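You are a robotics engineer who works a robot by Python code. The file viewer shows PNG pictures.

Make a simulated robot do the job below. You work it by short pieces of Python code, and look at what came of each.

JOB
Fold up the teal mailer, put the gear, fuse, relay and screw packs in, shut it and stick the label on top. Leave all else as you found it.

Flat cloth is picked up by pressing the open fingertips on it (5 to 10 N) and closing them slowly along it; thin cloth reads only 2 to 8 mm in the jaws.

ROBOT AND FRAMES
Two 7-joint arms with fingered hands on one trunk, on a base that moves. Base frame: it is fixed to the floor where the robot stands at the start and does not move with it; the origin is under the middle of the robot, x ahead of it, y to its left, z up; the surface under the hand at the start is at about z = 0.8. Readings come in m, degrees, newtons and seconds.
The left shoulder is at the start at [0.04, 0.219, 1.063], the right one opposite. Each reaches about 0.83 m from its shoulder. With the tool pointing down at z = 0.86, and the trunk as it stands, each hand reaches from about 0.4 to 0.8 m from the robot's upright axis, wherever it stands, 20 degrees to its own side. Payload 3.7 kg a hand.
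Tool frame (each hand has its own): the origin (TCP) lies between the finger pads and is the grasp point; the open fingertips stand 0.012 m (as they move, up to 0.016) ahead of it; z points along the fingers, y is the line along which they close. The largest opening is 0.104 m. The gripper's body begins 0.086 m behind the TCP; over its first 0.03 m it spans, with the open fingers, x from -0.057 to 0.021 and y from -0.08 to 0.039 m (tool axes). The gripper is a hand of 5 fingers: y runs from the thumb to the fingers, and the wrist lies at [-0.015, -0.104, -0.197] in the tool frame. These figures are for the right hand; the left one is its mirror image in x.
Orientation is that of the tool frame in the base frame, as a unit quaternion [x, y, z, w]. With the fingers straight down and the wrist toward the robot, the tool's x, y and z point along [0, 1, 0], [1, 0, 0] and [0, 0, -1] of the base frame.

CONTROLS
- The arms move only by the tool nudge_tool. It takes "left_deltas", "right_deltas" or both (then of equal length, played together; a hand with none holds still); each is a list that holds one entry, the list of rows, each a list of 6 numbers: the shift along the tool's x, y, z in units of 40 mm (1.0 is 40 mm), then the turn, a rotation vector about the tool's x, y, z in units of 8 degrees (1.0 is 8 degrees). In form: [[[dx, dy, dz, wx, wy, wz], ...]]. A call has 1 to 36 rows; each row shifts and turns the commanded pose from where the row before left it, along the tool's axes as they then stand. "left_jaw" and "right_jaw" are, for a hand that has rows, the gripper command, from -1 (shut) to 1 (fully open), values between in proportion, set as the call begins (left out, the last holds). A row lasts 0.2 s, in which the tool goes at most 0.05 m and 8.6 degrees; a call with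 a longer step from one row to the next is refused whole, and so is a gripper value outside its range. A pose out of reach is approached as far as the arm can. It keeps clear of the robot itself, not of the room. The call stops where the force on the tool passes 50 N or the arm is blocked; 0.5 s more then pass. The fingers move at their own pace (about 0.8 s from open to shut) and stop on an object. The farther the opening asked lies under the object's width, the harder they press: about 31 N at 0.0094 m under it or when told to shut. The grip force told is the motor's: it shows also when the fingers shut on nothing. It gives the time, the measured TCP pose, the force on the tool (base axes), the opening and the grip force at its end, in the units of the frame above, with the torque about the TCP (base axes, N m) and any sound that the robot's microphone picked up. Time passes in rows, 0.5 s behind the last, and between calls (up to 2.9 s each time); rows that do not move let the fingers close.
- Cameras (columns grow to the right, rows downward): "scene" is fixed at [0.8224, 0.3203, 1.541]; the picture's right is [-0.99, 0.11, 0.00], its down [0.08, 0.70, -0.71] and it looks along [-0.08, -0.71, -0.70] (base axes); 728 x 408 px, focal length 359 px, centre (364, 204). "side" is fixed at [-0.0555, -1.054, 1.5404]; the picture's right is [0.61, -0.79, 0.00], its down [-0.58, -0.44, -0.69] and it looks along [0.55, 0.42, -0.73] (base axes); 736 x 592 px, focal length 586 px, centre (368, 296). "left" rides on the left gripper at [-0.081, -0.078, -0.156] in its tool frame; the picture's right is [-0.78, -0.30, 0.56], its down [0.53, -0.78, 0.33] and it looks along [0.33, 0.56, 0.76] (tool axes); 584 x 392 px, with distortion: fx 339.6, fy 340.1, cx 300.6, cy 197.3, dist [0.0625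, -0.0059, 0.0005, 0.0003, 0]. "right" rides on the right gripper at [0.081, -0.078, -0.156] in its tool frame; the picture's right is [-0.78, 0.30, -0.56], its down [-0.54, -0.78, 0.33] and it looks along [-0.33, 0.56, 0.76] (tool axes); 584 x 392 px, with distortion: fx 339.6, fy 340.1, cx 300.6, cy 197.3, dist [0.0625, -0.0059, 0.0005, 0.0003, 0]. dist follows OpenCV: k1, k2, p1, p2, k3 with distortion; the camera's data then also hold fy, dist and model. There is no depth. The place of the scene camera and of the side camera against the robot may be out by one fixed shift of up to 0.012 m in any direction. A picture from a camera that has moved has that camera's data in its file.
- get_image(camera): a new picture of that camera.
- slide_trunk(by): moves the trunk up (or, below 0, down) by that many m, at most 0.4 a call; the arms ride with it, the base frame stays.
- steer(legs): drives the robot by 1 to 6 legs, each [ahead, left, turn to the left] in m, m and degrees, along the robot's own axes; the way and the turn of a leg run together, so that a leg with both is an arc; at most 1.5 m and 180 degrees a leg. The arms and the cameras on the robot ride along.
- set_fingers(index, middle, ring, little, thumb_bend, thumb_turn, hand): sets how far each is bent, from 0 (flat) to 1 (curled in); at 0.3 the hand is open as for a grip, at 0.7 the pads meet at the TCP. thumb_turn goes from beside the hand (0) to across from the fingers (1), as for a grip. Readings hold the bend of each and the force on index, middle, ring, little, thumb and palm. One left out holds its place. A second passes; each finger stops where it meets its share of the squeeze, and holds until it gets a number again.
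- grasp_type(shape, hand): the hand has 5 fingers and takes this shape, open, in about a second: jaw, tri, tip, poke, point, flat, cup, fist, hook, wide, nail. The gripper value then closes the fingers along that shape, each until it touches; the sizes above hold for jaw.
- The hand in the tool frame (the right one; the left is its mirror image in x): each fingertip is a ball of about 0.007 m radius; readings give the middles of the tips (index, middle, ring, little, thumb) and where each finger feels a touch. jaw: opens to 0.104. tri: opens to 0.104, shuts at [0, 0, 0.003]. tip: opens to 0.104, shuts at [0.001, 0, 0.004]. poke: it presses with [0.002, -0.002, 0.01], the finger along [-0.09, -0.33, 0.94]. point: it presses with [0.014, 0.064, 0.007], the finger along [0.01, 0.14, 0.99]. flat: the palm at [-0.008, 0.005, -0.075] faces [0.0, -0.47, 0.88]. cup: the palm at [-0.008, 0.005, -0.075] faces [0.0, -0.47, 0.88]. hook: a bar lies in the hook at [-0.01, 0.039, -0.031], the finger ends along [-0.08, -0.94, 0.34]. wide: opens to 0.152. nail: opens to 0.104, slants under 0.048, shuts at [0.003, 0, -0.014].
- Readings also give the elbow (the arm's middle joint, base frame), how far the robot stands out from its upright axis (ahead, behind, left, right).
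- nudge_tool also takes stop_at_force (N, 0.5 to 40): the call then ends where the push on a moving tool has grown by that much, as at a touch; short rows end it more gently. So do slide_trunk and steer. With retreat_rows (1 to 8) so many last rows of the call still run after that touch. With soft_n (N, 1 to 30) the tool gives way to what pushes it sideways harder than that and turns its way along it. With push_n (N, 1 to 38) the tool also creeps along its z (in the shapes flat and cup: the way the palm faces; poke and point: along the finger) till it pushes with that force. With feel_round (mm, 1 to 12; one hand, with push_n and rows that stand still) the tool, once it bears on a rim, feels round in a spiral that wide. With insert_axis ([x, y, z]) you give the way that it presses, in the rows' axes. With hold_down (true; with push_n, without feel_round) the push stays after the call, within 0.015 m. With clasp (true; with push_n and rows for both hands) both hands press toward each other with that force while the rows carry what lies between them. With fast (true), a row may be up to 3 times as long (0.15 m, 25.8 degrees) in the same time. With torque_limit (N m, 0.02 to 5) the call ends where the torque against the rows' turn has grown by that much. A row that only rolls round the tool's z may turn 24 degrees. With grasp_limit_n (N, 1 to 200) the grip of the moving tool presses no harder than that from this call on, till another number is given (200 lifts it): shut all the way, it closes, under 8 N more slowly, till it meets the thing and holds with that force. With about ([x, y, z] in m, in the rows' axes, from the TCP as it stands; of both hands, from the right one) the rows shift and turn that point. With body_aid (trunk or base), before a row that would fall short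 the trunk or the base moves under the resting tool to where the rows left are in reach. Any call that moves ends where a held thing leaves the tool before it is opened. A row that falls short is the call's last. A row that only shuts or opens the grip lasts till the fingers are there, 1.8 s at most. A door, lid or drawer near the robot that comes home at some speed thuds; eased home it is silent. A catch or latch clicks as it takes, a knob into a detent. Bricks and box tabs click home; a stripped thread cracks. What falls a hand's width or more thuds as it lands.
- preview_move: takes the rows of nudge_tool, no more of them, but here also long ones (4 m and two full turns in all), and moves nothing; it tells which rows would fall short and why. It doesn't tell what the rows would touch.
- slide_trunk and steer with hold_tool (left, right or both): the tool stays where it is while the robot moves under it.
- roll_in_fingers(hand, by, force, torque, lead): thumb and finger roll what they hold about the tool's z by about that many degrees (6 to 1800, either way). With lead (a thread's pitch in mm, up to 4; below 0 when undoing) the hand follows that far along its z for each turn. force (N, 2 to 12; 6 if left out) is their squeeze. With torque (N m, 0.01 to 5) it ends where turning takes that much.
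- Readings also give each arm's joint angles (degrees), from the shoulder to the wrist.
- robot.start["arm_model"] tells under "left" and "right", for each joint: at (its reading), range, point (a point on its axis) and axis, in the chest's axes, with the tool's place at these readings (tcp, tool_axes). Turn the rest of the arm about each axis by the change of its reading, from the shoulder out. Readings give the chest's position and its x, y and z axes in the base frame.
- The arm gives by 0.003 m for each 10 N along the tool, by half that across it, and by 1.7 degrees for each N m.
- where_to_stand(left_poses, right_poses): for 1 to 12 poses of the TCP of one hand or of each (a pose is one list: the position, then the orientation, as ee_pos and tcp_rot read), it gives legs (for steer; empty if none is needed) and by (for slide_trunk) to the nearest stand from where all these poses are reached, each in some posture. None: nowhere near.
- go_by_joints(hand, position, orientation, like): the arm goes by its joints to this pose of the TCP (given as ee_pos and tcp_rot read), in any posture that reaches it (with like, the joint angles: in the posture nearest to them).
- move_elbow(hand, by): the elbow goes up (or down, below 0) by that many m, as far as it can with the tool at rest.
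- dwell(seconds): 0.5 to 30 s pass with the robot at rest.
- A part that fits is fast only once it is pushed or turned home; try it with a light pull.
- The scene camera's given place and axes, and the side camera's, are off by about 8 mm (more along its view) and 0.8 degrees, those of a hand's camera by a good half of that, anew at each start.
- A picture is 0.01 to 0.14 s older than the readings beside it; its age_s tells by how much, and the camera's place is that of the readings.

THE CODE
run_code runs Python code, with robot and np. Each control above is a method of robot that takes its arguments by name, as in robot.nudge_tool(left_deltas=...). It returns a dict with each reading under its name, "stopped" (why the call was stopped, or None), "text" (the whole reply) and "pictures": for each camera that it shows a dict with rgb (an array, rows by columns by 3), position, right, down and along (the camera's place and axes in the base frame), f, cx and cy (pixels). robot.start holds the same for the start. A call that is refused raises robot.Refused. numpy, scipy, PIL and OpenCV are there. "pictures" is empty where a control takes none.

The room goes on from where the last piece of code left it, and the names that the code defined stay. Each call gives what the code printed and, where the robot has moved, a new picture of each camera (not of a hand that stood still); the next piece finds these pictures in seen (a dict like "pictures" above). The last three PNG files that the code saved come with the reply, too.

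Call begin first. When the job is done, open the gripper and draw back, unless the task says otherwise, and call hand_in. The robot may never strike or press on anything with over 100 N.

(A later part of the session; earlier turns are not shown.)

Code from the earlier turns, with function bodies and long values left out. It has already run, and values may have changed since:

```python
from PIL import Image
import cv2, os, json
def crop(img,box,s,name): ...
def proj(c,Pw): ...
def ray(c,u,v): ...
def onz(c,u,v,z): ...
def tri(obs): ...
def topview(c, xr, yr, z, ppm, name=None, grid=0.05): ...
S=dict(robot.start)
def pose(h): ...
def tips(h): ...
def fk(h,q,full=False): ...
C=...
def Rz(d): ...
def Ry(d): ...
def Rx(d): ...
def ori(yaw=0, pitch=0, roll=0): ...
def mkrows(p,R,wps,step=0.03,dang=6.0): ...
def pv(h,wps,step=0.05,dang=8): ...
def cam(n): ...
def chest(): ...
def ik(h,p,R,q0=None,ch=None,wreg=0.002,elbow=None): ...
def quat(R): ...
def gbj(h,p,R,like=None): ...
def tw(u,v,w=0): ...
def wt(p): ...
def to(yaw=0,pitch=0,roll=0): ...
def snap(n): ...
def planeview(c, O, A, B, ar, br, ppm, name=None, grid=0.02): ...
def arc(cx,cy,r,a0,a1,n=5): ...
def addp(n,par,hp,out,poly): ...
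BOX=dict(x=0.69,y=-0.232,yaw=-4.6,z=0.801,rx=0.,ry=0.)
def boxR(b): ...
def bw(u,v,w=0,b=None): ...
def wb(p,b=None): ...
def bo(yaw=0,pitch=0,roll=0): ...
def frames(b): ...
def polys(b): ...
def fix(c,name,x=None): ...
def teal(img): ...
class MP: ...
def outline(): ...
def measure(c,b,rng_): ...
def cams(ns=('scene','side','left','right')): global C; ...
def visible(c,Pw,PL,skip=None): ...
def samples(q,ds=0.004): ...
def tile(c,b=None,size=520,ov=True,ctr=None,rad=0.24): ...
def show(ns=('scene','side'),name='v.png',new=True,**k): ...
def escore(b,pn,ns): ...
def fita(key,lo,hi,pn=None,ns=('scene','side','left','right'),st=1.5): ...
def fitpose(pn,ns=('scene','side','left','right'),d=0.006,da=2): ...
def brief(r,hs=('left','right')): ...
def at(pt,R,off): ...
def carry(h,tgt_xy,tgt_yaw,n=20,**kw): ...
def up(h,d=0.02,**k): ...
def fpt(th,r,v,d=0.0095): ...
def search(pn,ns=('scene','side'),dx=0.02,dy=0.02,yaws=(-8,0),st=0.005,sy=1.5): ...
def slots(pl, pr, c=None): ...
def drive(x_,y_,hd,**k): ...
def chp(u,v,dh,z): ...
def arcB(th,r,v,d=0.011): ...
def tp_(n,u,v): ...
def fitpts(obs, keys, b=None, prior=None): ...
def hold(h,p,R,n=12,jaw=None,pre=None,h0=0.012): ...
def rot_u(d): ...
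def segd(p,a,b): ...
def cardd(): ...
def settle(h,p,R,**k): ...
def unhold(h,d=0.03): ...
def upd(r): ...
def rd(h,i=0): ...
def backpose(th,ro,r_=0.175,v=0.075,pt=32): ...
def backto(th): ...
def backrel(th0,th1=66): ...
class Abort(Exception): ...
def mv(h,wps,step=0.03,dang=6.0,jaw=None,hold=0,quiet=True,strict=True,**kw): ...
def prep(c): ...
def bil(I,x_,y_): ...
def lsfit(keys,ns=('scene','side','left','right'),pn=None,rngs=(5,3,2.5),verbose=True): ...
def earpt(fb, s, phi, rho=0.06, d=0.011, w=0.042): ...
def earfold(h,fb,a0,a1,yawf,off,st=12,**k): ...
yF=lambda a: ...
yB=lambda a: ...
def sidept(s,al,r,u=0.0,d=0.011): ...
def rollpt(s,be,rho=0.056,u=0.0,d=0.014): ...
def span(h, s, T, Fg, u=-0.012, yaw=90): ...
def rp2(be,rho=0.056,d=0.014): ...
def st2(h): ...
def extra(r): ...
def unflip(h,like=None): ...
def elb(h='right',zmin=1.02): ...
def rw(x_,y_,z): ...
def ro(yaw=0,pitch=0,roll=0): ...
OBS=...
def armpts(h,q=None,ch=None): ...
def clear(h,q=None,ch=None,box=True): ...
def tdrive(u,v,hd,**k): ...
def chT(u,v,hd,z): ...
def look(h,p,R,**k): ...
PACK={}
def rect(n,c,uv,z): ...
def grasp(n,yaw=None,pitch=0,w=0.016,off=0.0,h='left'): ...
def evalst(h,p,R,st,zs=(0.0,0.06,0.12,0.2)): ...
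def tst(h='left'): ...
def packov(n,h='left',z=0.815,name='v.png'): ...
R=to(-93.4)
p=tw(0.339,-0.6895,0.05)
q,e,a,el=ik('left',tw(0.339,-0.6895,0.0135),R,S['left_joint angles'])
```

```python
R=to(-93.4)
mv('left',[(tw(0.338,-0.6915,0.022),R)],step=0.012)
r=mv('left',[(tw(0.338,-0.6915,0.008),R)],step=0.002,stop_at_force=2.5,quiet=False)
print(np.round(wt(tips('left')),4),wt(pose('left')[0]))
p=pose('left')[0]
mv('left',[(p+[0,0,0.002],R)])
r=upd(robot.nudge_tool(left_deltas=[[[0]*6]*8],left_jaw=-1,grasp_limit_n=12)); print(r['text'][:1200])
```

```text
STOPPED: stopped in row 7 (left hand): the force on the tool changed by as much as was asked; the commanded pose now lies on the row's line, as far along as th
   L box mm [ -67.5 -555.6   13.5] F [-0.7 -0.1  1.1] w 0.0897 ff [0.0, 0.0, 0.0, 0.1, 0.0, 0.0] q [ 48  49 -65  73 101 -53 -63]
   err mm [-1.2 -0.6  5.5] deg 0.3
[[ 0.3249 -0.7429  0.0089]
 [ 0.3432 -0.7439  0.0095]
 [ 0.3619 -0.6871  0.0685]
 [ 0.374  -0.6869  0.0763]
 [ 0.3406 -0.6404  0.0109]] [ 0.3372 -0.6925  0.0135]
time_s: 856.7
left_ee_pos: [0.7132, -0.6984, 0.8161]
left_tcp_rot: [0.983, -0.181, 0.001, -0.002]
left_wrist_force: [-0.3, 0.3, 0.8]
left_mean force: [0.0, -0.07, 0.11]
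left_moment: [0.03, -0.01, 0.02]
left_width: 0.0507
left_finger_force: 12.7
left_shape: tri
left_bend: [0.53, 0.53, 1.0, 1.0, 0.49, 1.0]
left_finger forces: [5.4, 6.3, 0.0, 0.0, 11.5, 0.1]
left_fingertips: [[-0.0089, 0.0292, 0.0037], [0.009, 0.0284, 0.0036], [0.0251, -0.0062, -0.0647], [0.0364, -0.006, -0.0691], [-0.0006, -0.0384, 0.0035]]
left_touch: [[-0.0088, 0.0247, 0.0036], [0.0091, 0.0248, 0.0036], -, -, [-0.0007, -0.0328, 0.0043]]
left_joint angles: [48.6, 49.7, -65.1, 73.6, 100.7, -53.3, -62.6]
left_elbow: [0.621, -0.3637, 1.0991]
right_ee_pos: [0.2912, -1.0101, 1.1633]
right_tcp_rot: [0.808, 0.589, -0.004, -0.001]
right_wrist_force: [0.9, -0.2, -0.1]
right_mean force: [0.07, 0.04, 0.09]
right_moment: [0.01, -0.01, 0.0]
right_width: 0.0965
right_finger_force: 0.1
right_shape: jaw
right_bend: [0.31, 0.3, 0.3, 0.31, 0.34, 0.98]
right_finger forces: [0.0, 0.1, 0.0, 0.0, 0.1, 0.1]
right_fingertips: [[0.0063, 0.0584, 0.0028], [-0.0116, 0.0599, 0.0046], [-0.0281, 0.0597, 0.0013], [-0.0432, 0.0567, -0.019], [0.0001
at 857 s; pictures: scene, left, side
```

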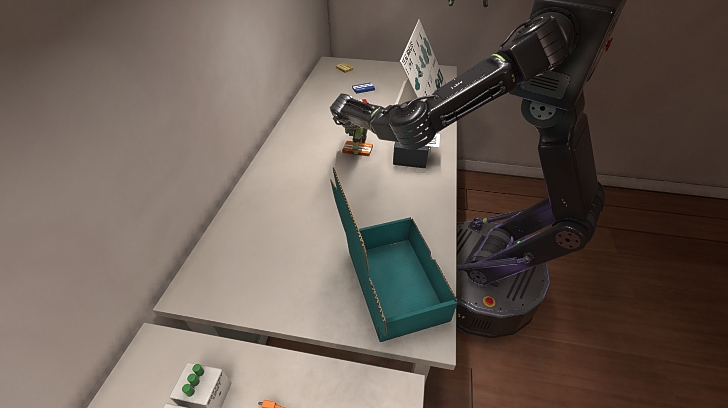

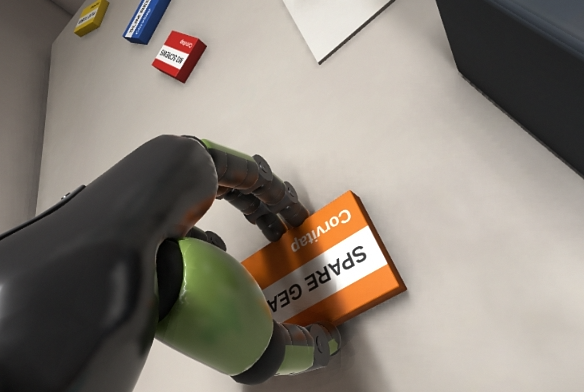

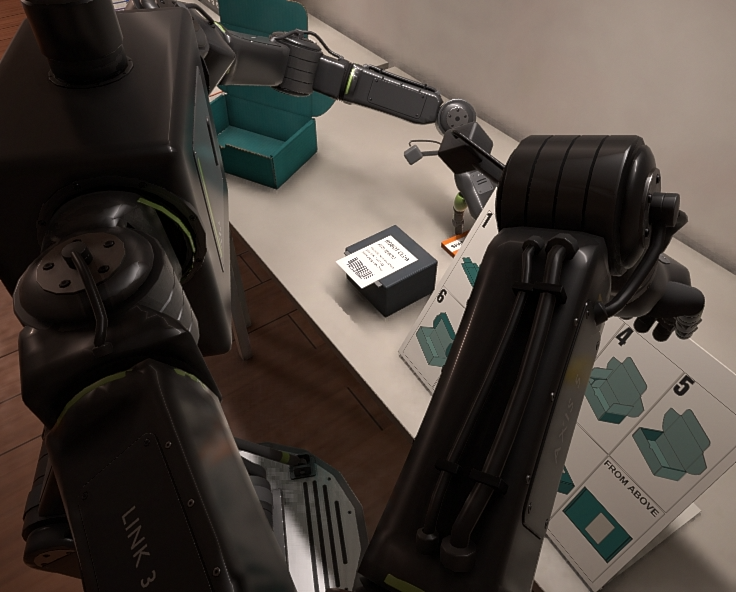

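```python
p,R=pose('left')
mv('left',[(p+[0,0,0.03],R)],step=0.008,hold=4)
print(S['left_width'],S['left_finger forces'],S.get('left_mean force'),S['left_touch'])
mv('left',[(p+[0,0,0.12],R)],step=0.02,hold=4)
print(S['left_width'],S['left_finger forces'],S.get('left_mean force'),S['left_touch'])
```

```text
0.0507 [5.3, 6.2, 0.0, 0.0, 11.4, 0.0] [-0.09, -0.07, -0.19] [[-0.0093, 0.0247, 0.0038], [0.0102, 0.0248, 0.004], None, None, [-0.0002, -0.0332, 0.0041]]
0.0507 [5.3, 6.2, 0.1, 0.0, 11.5, 0.1] [-0.24, 0.17, 0.06] [[-0.0088, 0.0253, 0.0039], [0.0089, 0.0251, 0.0039], None, None, [0.0001, -0.0327, 0.0044]]
at 862 s; pictures: scene, left, side
```

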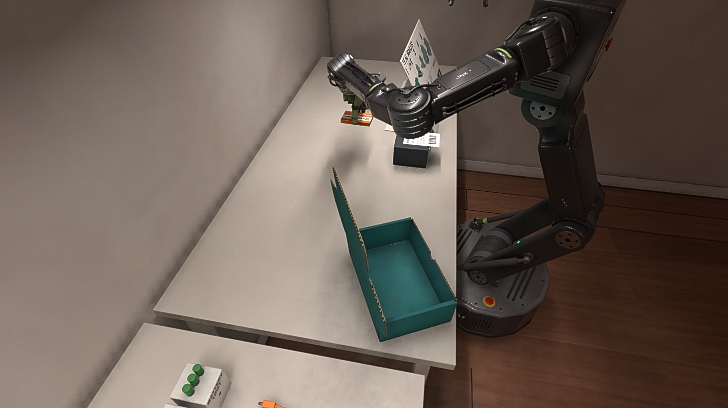

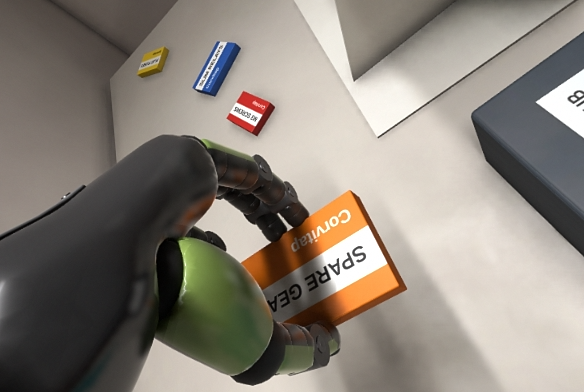

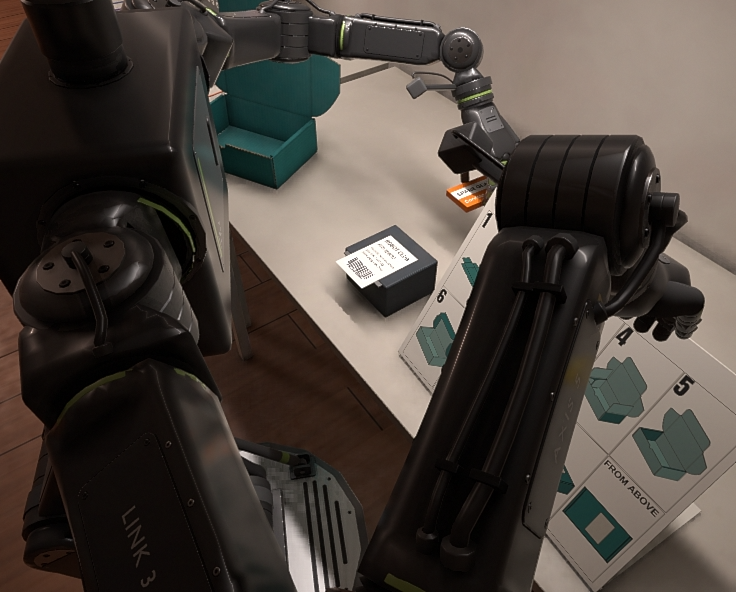

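```python
p,R=pose('left')
mv('left',[(tw(0.32,-0.66,0.30),R)],step=0.03)
print(clear('left'),S['left_elbow'])
mv('left',[(rw(0.42,0.20,1.17),ro(-25))],step=0.03,dang=5)
print(clear('left'),S['left_elbow'],S['left_joint angles'],S['left_finger forces'],clear('right'),S['right_elbow'])
```

```text
(0.122, 'card', 'fing') [0.6392, -0.3165, 1.2061]
(0.122, 'card', 'fing') [0.6507, -0.335, 1.2389] [86.9, 61.1, -57.4, 123.8, 83.1, -85.9, 36.4] [5.2, 6.8, 0.1, 0.0, 11.9, 0.1] (0.167, 'card', 'fing') [-0.0792, -1.0305, 1.2534]
at 869 s; pictures: scene, left, side
```

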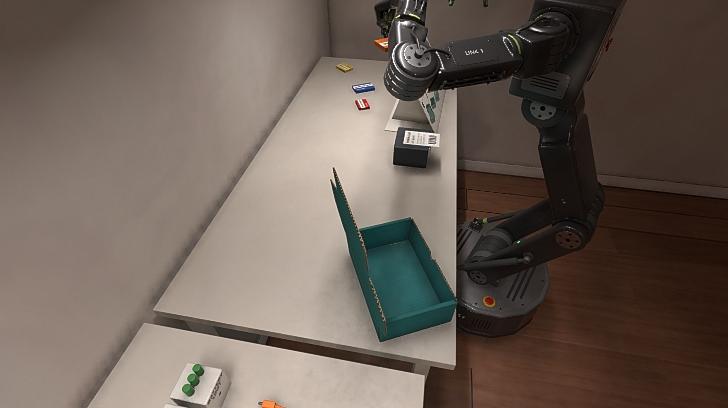

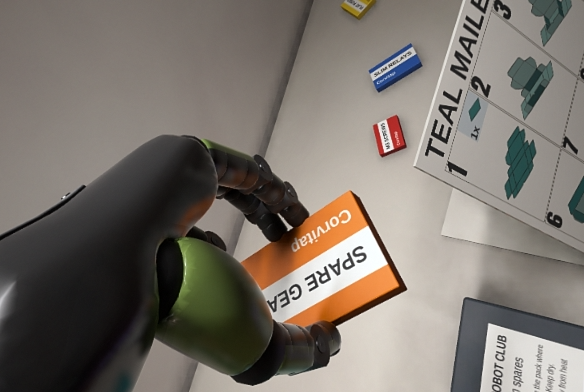

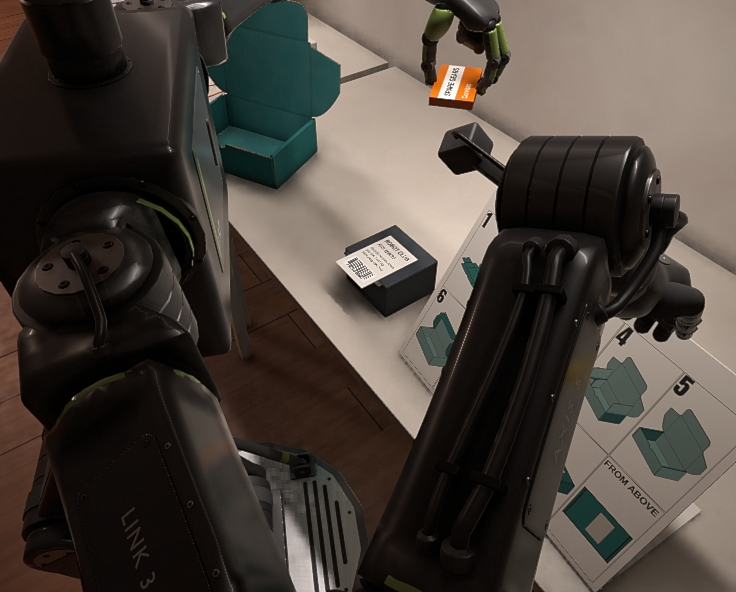

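```python
st=bw(-0.45,-0.12,0); print(wt(st))
cp,Cc=chest(); print(cp,S['robot x, y, heading'])
for z in (1.228,1.17):
  ch=(np.array([st[0],st[1],z]),Rz(BOX['yaw']))
  for v,w in((0.047,0.016),(-0.052,0.016),(0.047,0.25)):
    q,e,a,el=ik('left',bw(0.0,v,w),bo(0),[60,50,-65,80,100,-50,20],ch=ch); print(z,v,w,np.round(q),round(e,4),round(a,2),np.round(wb(el),2),clear('left',q,ch))
r=upd(robot.steer(legs=[[0,0,float(BOX['yaw']-S['robot x, y, heading'][2])]])); print(r['stopped'],r['robot x, y, heading'],clear('left'),clear('right'))
drive(st[0],st[1],BOX['yaw']); print(clear('left'),clear('right'),S['left_finger forces'])
```

```text
[-0.2018 -0.4792  0.    ]
[ 0.1652 -0.5565  1.2345] [0.164, -0.5548, -42.5]
1.228 0.047 0.016 [ 38.  45. -69. 111.  17. -70.  69.] 0.0 0.01 [-0.26  0.31  0.24] (0.026, 'lid', 'fing')
1.228 -0.052 0.016 [ 44.  29. -77. 106.  14. -80.  76.] 0.0 0.01 [-0.21  0.24  0.23] (0.027, 'lid', 'fing')
1.228 0.047 0.25 [ 75.  50. -68. 127.  52. -92.  70.] 0.0 0.0 [-0.2   0.33  0.38] (0.022, 'lid', 'fing')
1.17 0.047 0.016 [ 46.  47. -69. 118.  24. -77.  69.] 0.0 0.01 [-0.24  0.32  0.22] (0.026, 'lid', 'fing')
1.17 -0.052 0.016 [ 52.  30. -77. 113.  21. -86.  77.] 0.0 0.01 [-0.19  0.24  0.2 ] (0.027, 'lid', 'fing')
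1.17 0.047 0.25 [ 85.  49. -67. 125.  62. -96.  69.] 0.0 0.0 [-0.19  0.33  0.36] (0.022, 'lid', 'fing')
None [0.1622, -0.5533, 9.5] (0.204, 'lid', 'fing') (0.103, 'card', 'thumb')
robot [0.2646, -0.3302, 9.6] None
(0.083, 'lid', 'fing') (0.134, 'card', 'elbow') [5.2, 6.8, 0.0, 0.1, 11.7, 0.0]
at 876 s; pictures: scene, right, left, side
```

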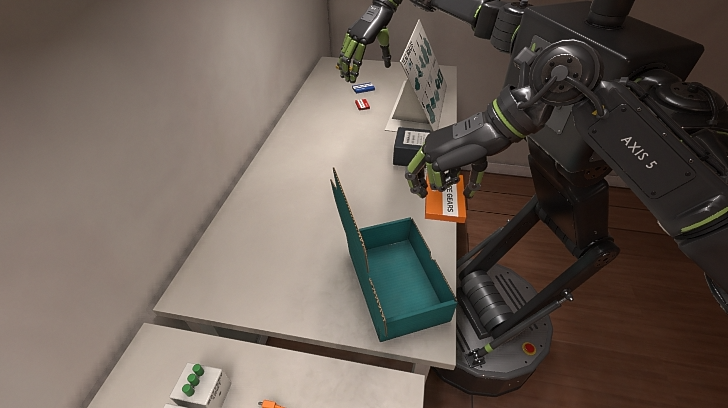

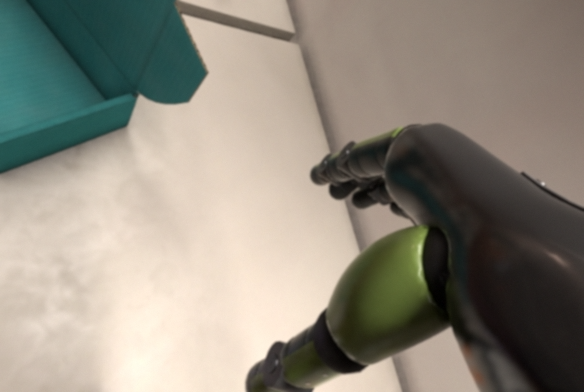

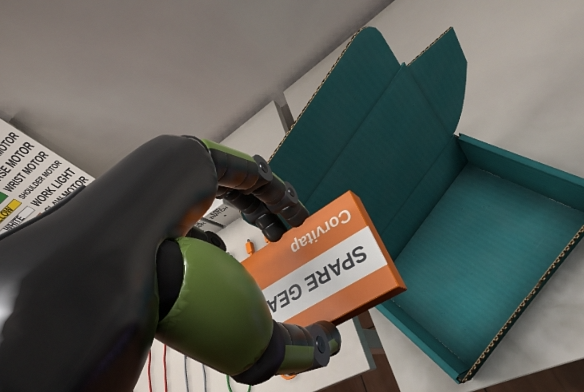

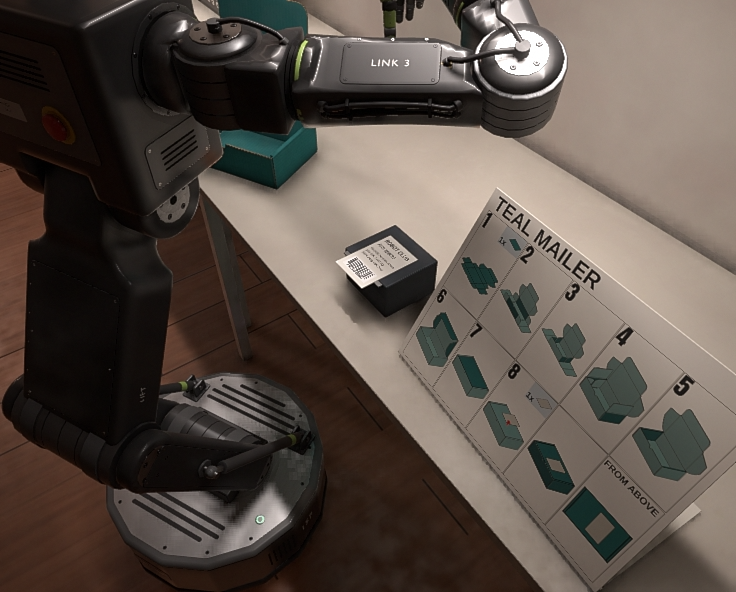

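```python
mv('left',[(bw(-0.02,0.05,0.26),bo(0)),(bw(0.0,0.047,0.11),bo(0))],step=0.025,dang=5)
print(clear('left'),S['left_joint angles'])
show(('scene','left'))
```

```text
(0.038, 'lid', 'fing') [60.3, 50.0, -81.3, 122.5, 30.6, -77.2, 76.2]
at 882 s; pictures: scene, left, side, v.png
```

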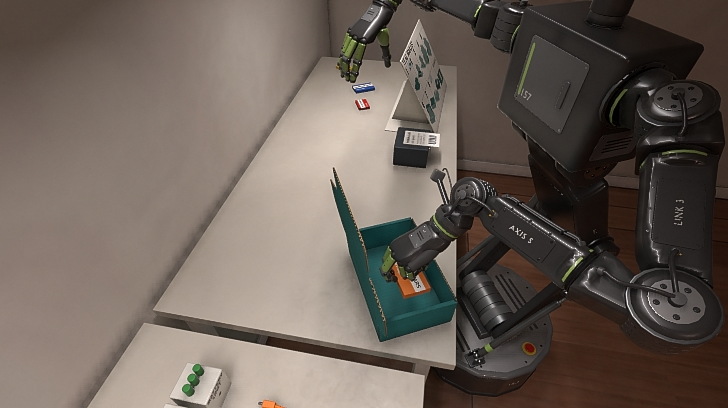

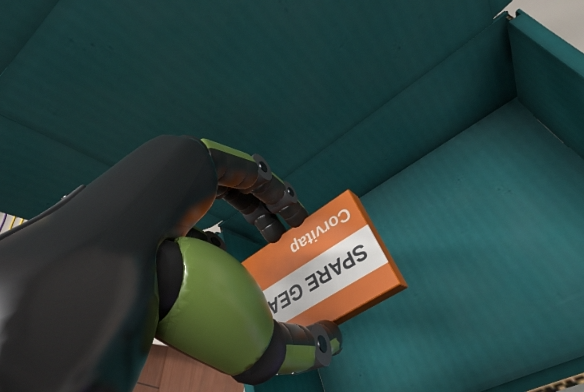

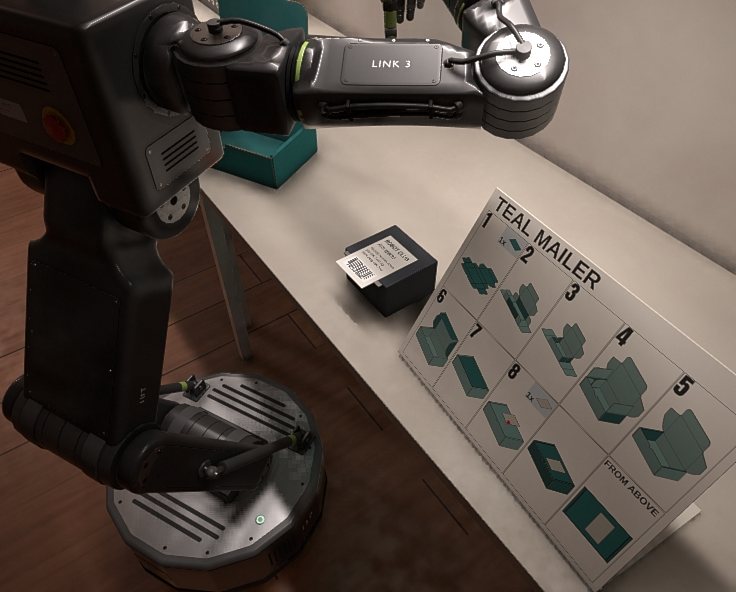

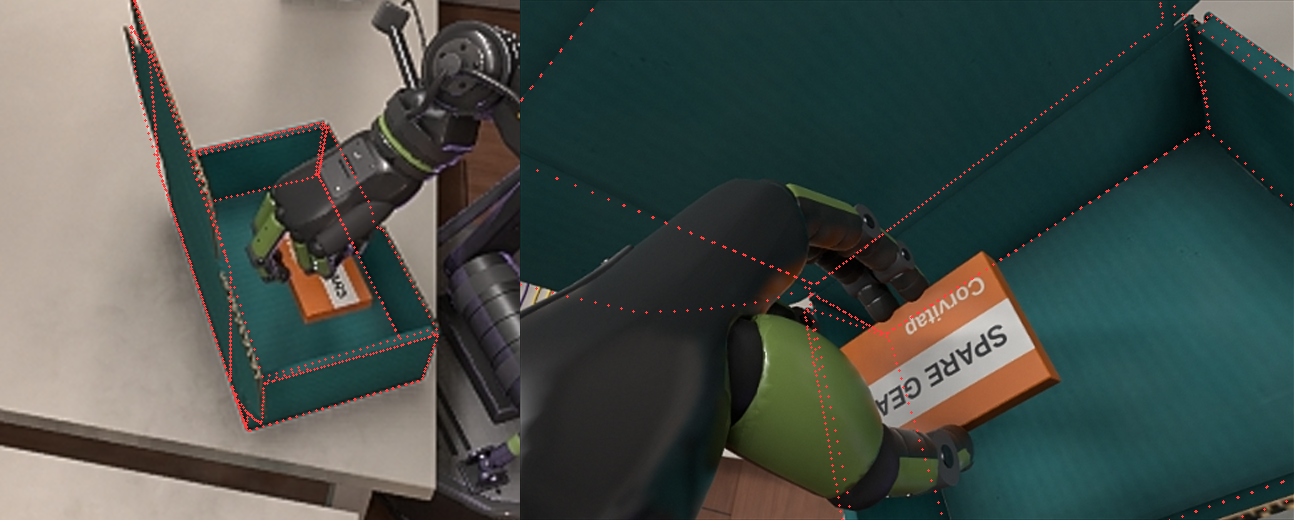

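```python
def place(u,v,w,R,jaw,h='left',up=0.12):
    mv(h,[(bw(u,v,w+0.012),R)],step=0.015)
    r=mv(h,[(bw(u,v,w-0.008),R)],step=0.002,stop_at_force=2.5,quiet=False)
    return r
r=place(0.002,0.047,0.018,bo(0),0.4)
print(S['left_finger forces'],S['left_touch'])
```

```text
STOPPED: stopped in row 9 (left hand): the force on the tool changed by as much as was asked; the commanded pose now lies on the row's line, as far along as th
  >> left_touch: [[-0.0087, 0.0251, 0.0038], [0.0082, 0.0248, 0.0041], -, -, [-0.0002, -0.0327, 0.0041]]
   L box mm [ 2.7 46.9 20.2] F [-0.8  0.6  0.2] w 0.0508 ff [5.4, 6.3, 0.0, 0.0, 11.7, 0.0] q [ 51  47 -86 112  19 -67  79]
   err mm [ 0.7 -0.1 10.2] deg 0.1
[5.4, 6.3, 0.0, 0.0, 11.7, 0.0] [[-0.0087, 0.0251, 0.0038], [0.0082, 0.0248, 0.0041], None, None, [-0.0002, -0.0327, 0.0041]]
at 888 s; pictures: scene, left, side
```

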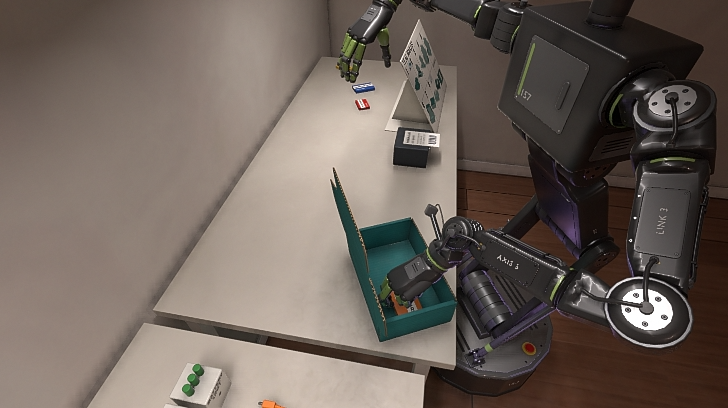

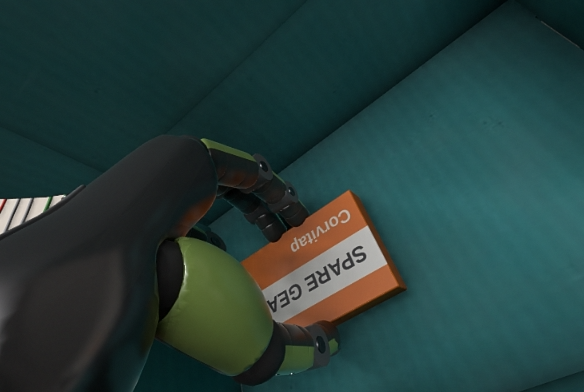

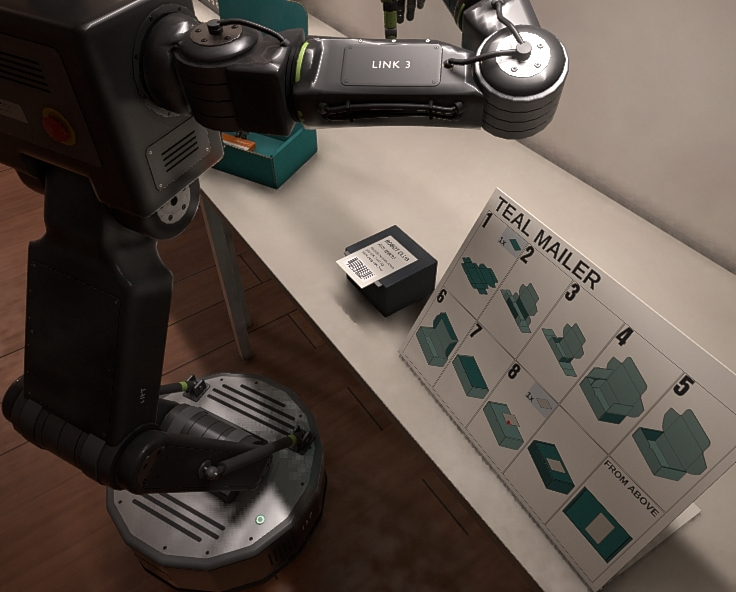

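```python
p,R=pose('left')
mv('left',[(p+[0,0,-0.0005],R)])
r=upd(robot.nudge_tool(left_deltas=[[[0]*6]*5],left_jaw=0.38)); print(S['left_width'],S['left_finger forces'],r.get('heard'))
mv('left',[(p+[0,0,0.03],R)],step=0.01)
mv('left',[(bw(-0.005,0.047,0.13),R),(bw(-0.03,0.06,0.25),bo(-10))],step=0.03)
show(('scene','left'))
```

```text
0.0722 [0.0, 0.0, 0.1, 0.1, 0.0, 0.1] None
at 896 s; pictures: scene, left, side, v.png
```

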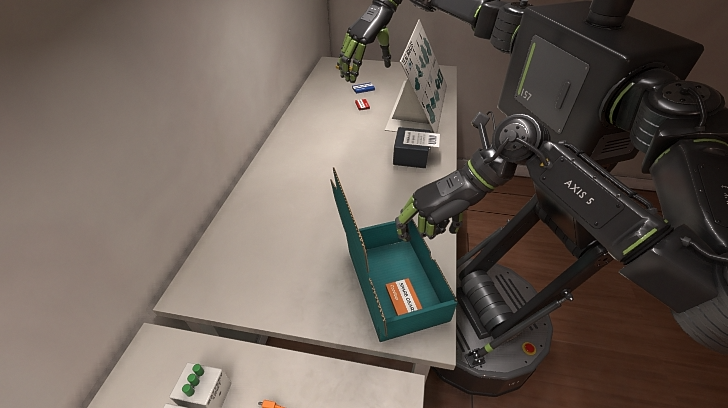

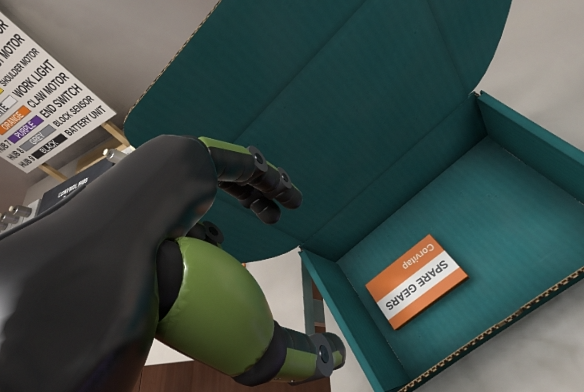

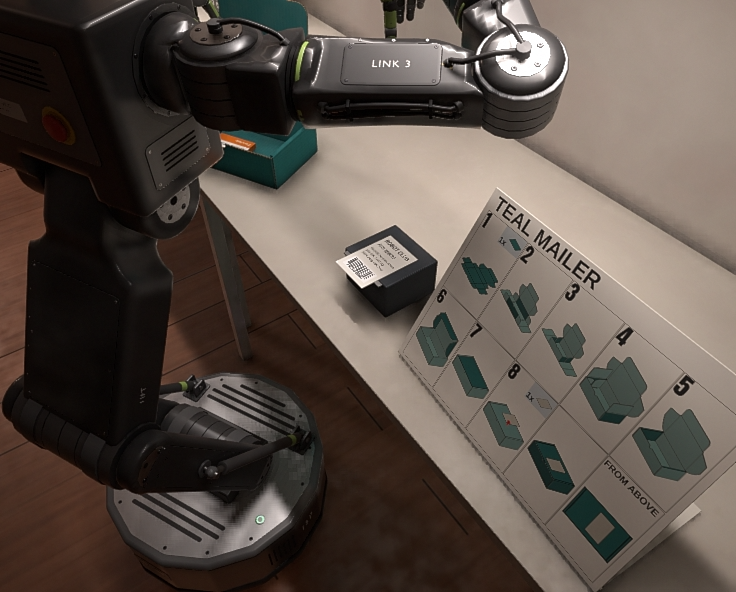

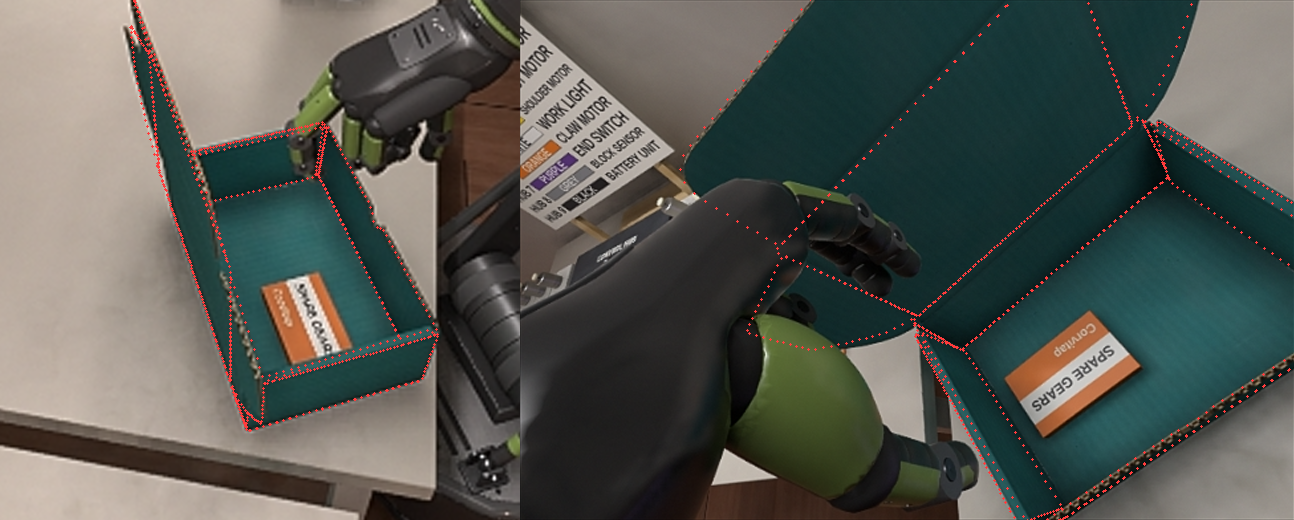

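```python
mv('left',[(rw(0.40,0.21,1.17),ro(-25))],step=0.03)
print({k:(v.min(0).round(2),v.max(0).round(2)) for k,v in OBS.items()})
print(S['stands out'],S['right_joint angles'],S['left_joint angles'],S['chest position'])
for stc in [(-0.14,-1.08,-45),(-0.14,-1.10,-35),(-0.14,-1.15,-40),(-0.14,-1.12,-30),(-0.14,-1.05,-35)]:
    ch=chT(*stc,1.235)
    out=[]
    for pit in (0,10):
      for w in (0.015,0.15):
        p,R=grasp('yellow',-39.5,pit,w)
        q,e,a,el=ik('left',p,R,[60,50,-65,80,100,-50,-20],ch=ch,elbow=0.05); out.append((pit,w,np.round(q).tolist(),round(e,3),round(a,1),wt(el).round(2).tolist(),clear('left',q,ch)))
    print(stc,'R',clear('right',None,ch))
    for o in out: print('   ',o)
```

```text
{'card': (array([ 0.08, -1.25,  0.  ]), array([ 0.24, -0.82,  0.26])), 'stand': (array([ 0.1 , -1.24,  0.  ]), array([ 0.29, -0.83,  0.2 ])), 'printer': (array([ 0.06, -0.74,  0.08]), array([ 0.22, -0.62,  0.08])), 'wallR': (array([-0.9 , -1.66, -0.2 ]), array([ 0.7 , -1.66,  0.8 ])), 'wallB': (array([ 0.7, -1.6,  0. ]), array([0.7, 0. , 0.8]))}
[0.48, 0.286, 0.576, 0.591] [95.0, 74.7, -67.7, 126.5, 89.6, -78.7, 29.2] [88.0, 66.7, -58.2, 127.7, 85.8, -83.9, 36.4] [0.2667, -0.3322, 1.2369]
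(-0.14, -1.08, -45) R (0.041, 'wallR', 'elbow')
    (0, 0.015, [88.0, 26.0, -145.0, 56.0, 77.0, -16.0, 67.0], np.float64(0.0), np.float64(0.0), [0.34, -1.06, 0.41], (0.086, 'wallB', 'fing'))
    (0, 0.15, [99.0, 40.0, -125.0, 72.0, 75.0, -37.0, 53.0], np.float64(0.0), np.float64(0.0), [0.36, -1.0, 0.46], (0.086, 'wallB', 'fing'))
    (10, 0.015, [86.0, 32.0, -138.0, 65.0, 25.0, -22.0, 110.0], np.float64(0.0), np.float64(0.0), [0.35, -1.04, 0.4], (0.089, 'wallB', 'fing'))
    (10, 0.15, [98.0, 44.0, -124.0, 81.0, 48.0, -35.0, 75.0], np.float64(0.0), np.float64(0.0), [0.36, -0.97, 0.46], (0.089, 'wallB', 'fing'))
(-0.14, -1.1, -35) R (-0.018, 'wallR', 'elbow')
    (0, 0.015, [84.0, 13.0, -145.0, 44.0, 105.0, -16.0, 38.0], np.float64(0.0), np.float64(0.0), [0.31, -1.07, 0.39], (0.07, 'card', 'elbow'))
    (0, 0.15, [98.0, 25.0, -127.0, 62.0, 87.0, -33.0, 43.0], np.float64(0.0), np.float64(0.0), [0.33, -1.01, 0.46], (0.086, 'wallB', 'fing'))
    (10, 0.015, [83.0, 19.0, -139.0, 55.0, 35.0, -16.0, 100.0], np.float64(0.0), np.float64(0.0), [0.32, -1.04, 0.39], (0.073, 'card', 'elbow'))
    (10, 0.15, [97.0, 31.0, -125.0, 73.0, 56.0, -30.0, 69.0], np.float64(0.0), np.float64(0.0), [0.33, -0.98, 0.46], (0.089, 'wallB', 'fing'))
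(-0.14, -1.15, -40) R (-0.038, 'wallR', 'elbow')
    (0, 0.015, [90.0, 30.0, -145.0, 64.0, 65.0, -14.0, 73.0], np.float64(0.0), np.float64(0.0), [0.34, -1.07, 0.42], (0.086, 'wallB', 'fing'))
    (0, 0.15, [100.0, 44.0, -124.0, 78.0, 73.0, -36.0, 50.0], np.float64(0.0), np.float64(0.0), [0.35, -1.0, 0.46], (0.086, 'wallB', 'fing'))
    (10, 0.015, [85.0, 37.0, -135.0, 71.0, 17.0, -22.0, 109.0], np.float64(0.0), np.float64(0.0), [0.35, -1.04, 0.4], (0.089, 'wallB', 'fing'))
    (10, 0.15, [98.0, 48.0, -123.0, 86.0, 47.0, -33.0, 72.0], np.float64(0.0), np.float64(0.0), [0.35, -0.97, 0.45], (0.089, 'wallB', 'fing'))
(-0.14, -1.12, -30) R (-0.036, 'wallR', 'elbow')
    (0, 0.015, [83.0, 8.0, -145.0, 39.0, 117.0, -16.0, 25.0], np.float64(0.0), np.float64(0.0), [0.29, -1.07, 0.38], (0.055, 'card', 'elbow'))
    (0, 0.15, [98.0, 20.0, -128.0, 58.0, 93.0, -32.0, 37.0], np.float64(0.0), np.float64(0.0), [0.31, -1.02, 0.46], (0.086, 'wallB', 'fing'))
    (10, 0.015, [83.0, 14.0, -138.0, 51.0, 41.0, -13.0, 93.0], np.float64(0.0), np.float64(0.0), [0.3, -1.04, 0.38], (0.06, 'card', 'elbow'))
    (10, 0.15, [96.0, 26.0, -125.0, 70.0, 60.0, -27.0, 65.0], np.float64(0.0), np.float64(0.0), [0.32, -0.99, 0.46], (0.089, 'wallB', 'fing'))
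(-0.14, -1.05, -35) R (0.032, 'wallR', 'elbow')
    (0, 0.015, [76.0, 3.0, -140.0, 19.0, 126.0, -24.0, 14.0], np.float64(0.0), np.float64(0.1), [0.27, -1.06, 0.34], (0.011, 'card', 'elbow'))
    (0, 0.15, [96.0, 14.0, -132.0, 48.0, 102.0, -32.0, 35.0], np.float64(0.0), np.float64(0.0), [0.31, -1.02, 0.46], (0.086, 'wallB', 'fing'))
    (10, 0.015, [81.0, 8.0, -145.0, 40.0, 62.0, -12.0, 82.0], np.float64(0.0), np.float64(0.0), [0.29, -1.04, 0.37], (0.046, 'card', 'elbow'))
    (10, 0.15, [96.0, 20.0, -129.0, 62.0, 66.0, -27.0, 66.0], np.float64(0.0), np.float64(0.0), [0.32, -0.99, 0.46], (0.089, 'wallB', 'fing'))
at 899 s; pictures: scene, left, side
```

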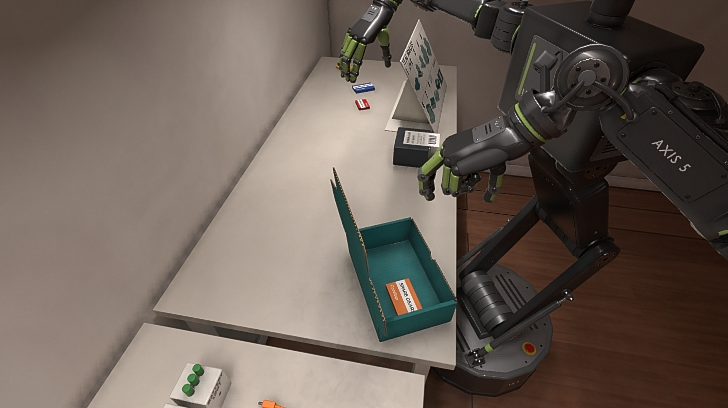

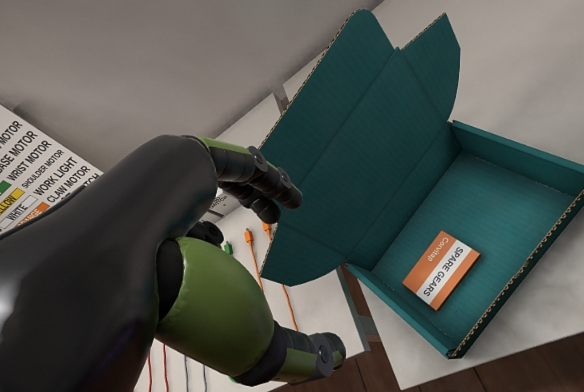

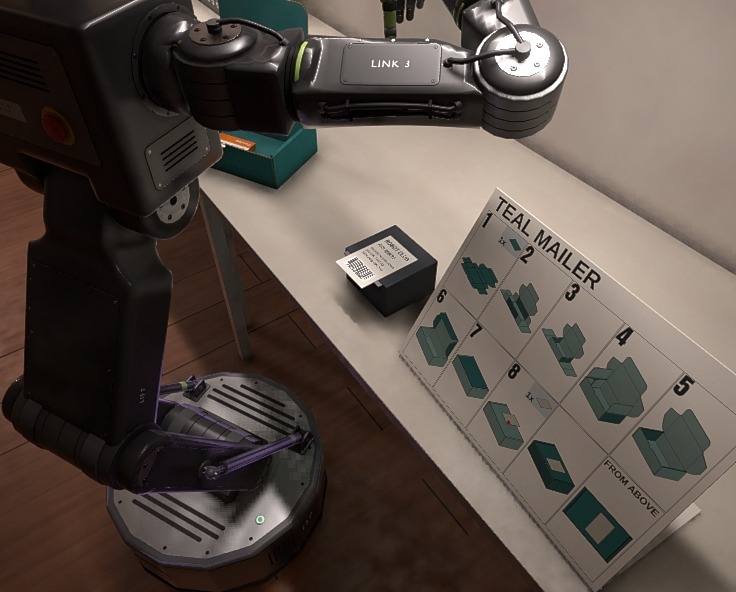

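```python
for stc in [(-0.14,-1.05,40),(-0.14,-1.1,30),(-0.14,-1.1,20),(-0.14,-1.15,30),(-0.14,-1.05,20),(-0.14,-1.1,40)]:
    ch=chT(*stc,1.235)
    out=[]
    for ez in (-0.05,0.05):
      for w in (0.015,0.15,0.3):
        p,R=grasp('yellow',50.5,0,w,h='right')
        q,e,a,el=ik('right',p,R,[60,50,-65,80,100,-50,-20],ch=ch,elbow=ez); out.append((ez,w,np.round(q).tolist(),round(float(e),3),round(float(a),1),wt(el).round(2).tolist(),clear('right',q,ch)))
    print(stc,'L',clear('left',None,ch),'Rpark',clear('right',None,ch))
    for o in out: print('   ',o)
```

```text
(-0.14, -1.05, 40) L (0.27, 'card', 'fing') Rpark (0.112, 'card', 'thumb')
    (-0.05, 0.015, [16.0, 85.0, -60.0, 60.0, 162.0, -32.0, -85.0], 0.0, 0.0, [0.25, -1.42, 0.4], (0.092, 'wallB', 'fing'))
    (-0.05, 0.15, [107.0, 102.0, -119.0, 75.0, 118.0, -50.0, -50.0], 0.0, 0.0, [0.2, -1.46, 0.41], (0.092, 'wallB', 'fing'))
    (-0.05, 0.3, [111.0, 102.0, -93.0, 77.0, 103.0, -76.0, -36.0], 0.0, 0.0, [0.2, -1.46, 0.42], (0.093, 'wallB', 'fing'))
    (0.05, 0.015, [16.0, 85.0, -60.0, 60.0, 162.0, -32.0, -85.0], 0.0, 0.0, [0.25, -1.42, 0.4], (0.092, 'wallB', 'fing'))
    (0.05, 0.15, [48.0, 101.0, -77.0, 75.0, 141.0, -40.0, -61.0], 0.0, 0.0, [0.21, -1.45, 0.47], (0.092, 'wallB', 'fing'))
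    (0.05, 0.3, [60.0, 105.0, -59.0, 77.0, 121.0, -64.0, -41.0], 0.0, 0.0, [0.19, -1.46, 0.48], (0.093, 'wallB', 'fing'))
(-0.14, -1.1, 30) L (0.168, 'card', 'fing') Rpark (0.11, 'card', 'thumb')
    (-0.05, 0.015, [52.0, 71.0, -82.0, 62.0, 130.0, -32.0, -59.0], 0.0, 0.0, [0.23, -1.47, 0.36], (0.092, 'wallB', 'fing'))
    (-0.05, 0.15, [43.0, 81.0, -52.0, 76.0, 106.0, -49.0, -36.0], 0.0, 0.0, [0.21, -1.51, 0.4], (0.076, 'wallR', 'elbow'))
    (-0.05, 0.3, [49.0, 78.0, -27.0, 78.0, 94.0, -77.0, -27.0], 0.0, 0.0, [0.22, -1.5, 0.4], (0.085, 'wallR', 'elbow'))
    (0.05, 0.015, [78.0, 69.0, -124.0, 62.0, 162.0, -26.0, -76.0], 0.0, 0.0, [0.26, -1.46, 0.4], (0.092, 'wallB', 'fing'))
    (0.05, 0.15, [90.0, 82.0, -107.0, 76.0, 118.0, -42.0, -40.0], 0.0, 0.0, [0.21, -1.51, 0.43], (0.079, 'wallR', 'elbow'))
    (0.05, 0.3, [94.0, 83.0, -83.0, 78.0, 105.0, -68.0, -28.0], 0.0, 0.0, [0.21, -1.51, 0.44], (0.074, 'wallR', 'elbow'))
(-0.14, -1.1, 20) L (0.114, 'card', 'fing') Rpark (0.049, 'wallR', 'elbow')
    (-0.05, 0.015, [66.0, 55.0, -97.0, 51.0, 133.0, -35.0, -61.0], 0.0, 0.0, [0.22, -1.46, 0.35], (0.092, 'wallB', 'fing'))
    (-0.05, 0.15, [66.0, 64.0, -71.0, 68.0, 103.0, -52.0, -37.0], 0.0, 0.0, [0.2, -1.5, 0.38], (0.082, 'wallR', 'elbow'))
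    (-0.05, 0.3, [70.0, 61.0, -44.0, 69.0, 88.0, -79.0, -28.0], 0.0, 0.0, [0.21, -1.49, 0.39], (0.093, 'wallB', 'fing'))
    (0.05, 0.015, [79.0, 52.0, -125.0, 51.0, 162.0, -30.0, -74.0], 0.0, 0.0, [0.24, -1.45, 0.38], (0.092, 'wallB', 'fing'))
    (0.05, 0.15, [98.0, 63.0, -122.0, 68.0, 132.0, -39.0, -46.0], 0.0, 0.0, [0.21, -1.49, 0.45], (0.092, 'wallB', 'fing'))
    (0.05, 0.3, [102.0, 66.0, -96.0, 69.0, 111.0, -64.0, -31.0], 0.0, 0.0, [0.2, -1.51, 0.46], (0.078, 'wallR', 'elbow'))
(-0.14, -1.15, 30) L (0.141, 'card', 'fing') Rpark (0.062, 'wallR', 'elbow')
    (-0.05, 0.015, [58.0, 68.0, -89.0, 66.0, 122.0, -27.0, -47.0], 0.0, 0.0, [0.25, -1.51, 0.36], (0.08, 'wallR', 'elbow'))
    (-0.05, 0.15, [51.0, 77.0, -58.0, 80.0, 99.0, -48.0, -26.0], 0.0, 0.0, [0.22, -1.55, 0.39], (0.042, 'wallR', 'elbow'))
    (-0.05, 0.3, [57.0, 74.0, -35.0, 81.0, 90.0, -76.0, -19.0], 0.0, 0.0, [0.23, -1.54, 0.4], (0.055, 'wallR', 'elbow'))
    (0.05, 0.015, [82.0, 65.0, -128.0, 66.0, 157.0, -20.0, -68.0], 0.0, 0.0, [0.27, -1.49, 0.4], (0.092, 'wallB', 'fing'))
    (0.05, 0.15, [99.0, 77.0, -119.0, 80.0, 115.0, -37.0, -31.0], 0.0, 0.0, [0.23, -1.54, 0.44], (0.051, 'wallR', 'elbow'))
    (0.05, 0.3, [101.0, 80.0, -92.0, 81.0, 103.0, -64.0, -20.0], 0.0, 0.0, [0.22, -1.55, 0.45], (0.04, 'wallR', 'elbow'))
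(-0.14, -1.05, 20) L (0.144, 'card', 'fing') Rpark (0.098, 'wallR', 'elbow')
    (-0.05, 0.015, [63.0, 56.0, -93.0, 44.0, 139.0, -41.0, -71.0], 0.0, 0.0, [0.22, -1.42, 0.35], (0.092, 'wallB', 'fing'))
    (-0.05, 0.15, [64.0, 67.0, -67.0, 62.0, 108.0, -56.0, -46.0], 0.0, 0.0, [0.19, -1.46, 0.38], (0.092, 'wallB', 'fing'))
    (-0.05, 0.3, [69.0, 64.0, -41.0, 64.0, 90.0, -82.0, -36.0], 0.0, 0.0, [0.2, -1.45, 0.4], (0.093, 'wallB', 'fing'))
    (0.05, 0.015, [74.0, 55.0, -118.0, 44.0, 162.0, -37.0, -80.0], 0.0, 0.0, [0.23, -1.41, 0.37], (0.092, 'wallB', 'fing'))
    (0.05, 0.15, [97.0, 66.0, -121.0, 62.0, 137.0, -43.0, -56.0], 0.0, 0.0, [0.2, -1.46, 0.44], (0.092, 'wallB', 'fing'))
    (0.05, 0.3, [102.0, 69.0, -95.0, 64.0, 114.0, -67.0, -39.0], 0.0, 0.0, [0.19, -1.47, 0.46], (0.093, 'wallB', 'fing'))
(-0.14, -1.1, 40) L (0.236, 'card', 'fing') Rpark (0.112, 'card', 'thumb')
    (-0.05, 0.015, [21.0, 84.0, -61.0, 68.0, 148.0, -27.0, -71.0], 0.0, 0.0, [0.25, -1.46, 0.39], (0.092, 'wallB', 'fing'))
    (-0.05, 0.15, [99.0, 99.0, -114.0, 82.0, 115.0, -44.0, -40.0], 0.0, 0.0, [0.21, -1.5, 0.42], (0.082, 'wallR', 'elbow'))
    (-0.05, 0.3, [109.0, 100.0, -93.0, 83.0, 102.0, -72.0, -28.0], 0.0, 0.0, [0.21, -1.5, 0.42], (0.082, 'wallR', 'elbow'))
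    (0.05, 0.015, [52.0, 85.0, -96.0, 68.0, 159.0, -25.0, -77.0], 0.0, 0.0, [0.26, -1.46, 0.4], (0.092, 'wallB', 'fing'))
    (0.05, 0.15, [42.0, 99.0, -69.0, 82.0, 131.0, -36.0, -48.0], 0.0, 0.0, [0.22, -1.49, 0.46], (0.092, 'wallB', 'fing'))
    (0.05, 0.3, [56.0, 103.0, -54.0, 83.0, 116.0, -61.0, -32.0], 0.0, 0.0, [0.2, -1.51, 0.48], (0.079, 'wallR', 'elbow'))
at 899 s; pictures: none, as the robot has not moved
```

```python
stc=(-0.16,-1.055,30)
for z in (1.235,1.2):
  ch=chT(*stc,z)
  for w in (0.015,0.15,0.3):
    p,R=grasp('yellow',50.5,0,w,h='right')
    q,e,a,el=ik('right',p,R,[60,50,-65,80,100,-50,-20],ch=ch,elbow=-0.05); print(z,w,np.round(q),round(float(e),3),round(float(a),1),wt(el).round(2),clear('right',q,ch))
print([ (clear('right',None,chT(-0.2,v,27,1.237)),clear('left',None,chT(-0.2,v,27,1.237))) for v in np.arange(-0.5,-1.1,-0.1)])
tdrive(-0.20,-1.0,27.1)
print(clear('left'),clear('right'))
robot.grasp_type(shape='tri',hand='right')
tdrive(*stc)
print(clear('left'),clear('right'))
```

```text
1.235 0.015 [ 52.  68. -82.  47. 141. -40. -73.] 0.0 0.0 [ 0.22 -1.42  0.35] (0.092, 'wallB', 'fing')
1.235 0.15 [ 46.  79. -52.  64. 112. -54. -48.] 0.0 0.0 [ 0.19 -1.46  0.39] (0.092, 'wallB', 'fing')
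1.235 0.3 [ 54.  76. -28.  66.  93. -81. -37.] 0.0 0.0 [ 0.2  -1.45  0.4 ] (0.093, 'wallB', 'fing')
1.2 0.015 [ 51.  72. -75.  54. 131. -42. -64.] 0.0 0.0 [ 0.21 -1.43  0.33] (0.092, 'wallB', 'fing')
1.2 0.15 [ 45.  80. -45.  66. 108. -59. -44.] 0.0 0.0 [ 0.19 -1.46  0.36] (0.092, 'wallB', 'fing')
1.2 0.3 [ 60.  73. -25.  64.  88. -88. -36.] 0.0 0.0 [ 0.21 -1.44  0.37] (0.093, 'wallB', 'fing')
[((0.135, 'card', 'elbow'), (0.107, 'lid', 'fing')), ((0.135, 'card', 'elbow'), (0.147, 'lid', 'fing')), ((0.103, 'card', 'thumb'), (0.189, 'lid', 'fing')), ((0.098, 'card', 'thumb'), (0.248, 'lid', 'fing')), ((0.098, 'card', 'thumb'), (0.302, 'printer', 'fing')), ((0.098, 'card', 'thumb'), (0.246, 'card', 'fing')), ((0.09, 'wallR', 'elbow'), (0.181, 'card', 'fing'))]
robot [0.1089, -0.8405, 9.3] None
(0.24, 'card', 'fing') (0.097, 'card', 'thumb')
robot [0.1318, -0.8883, 12.6] None
(0.213, 'card', 'fing') (0.104, 'card', 'thumb')
at 908 s; pictures: scene, right, left, side
```

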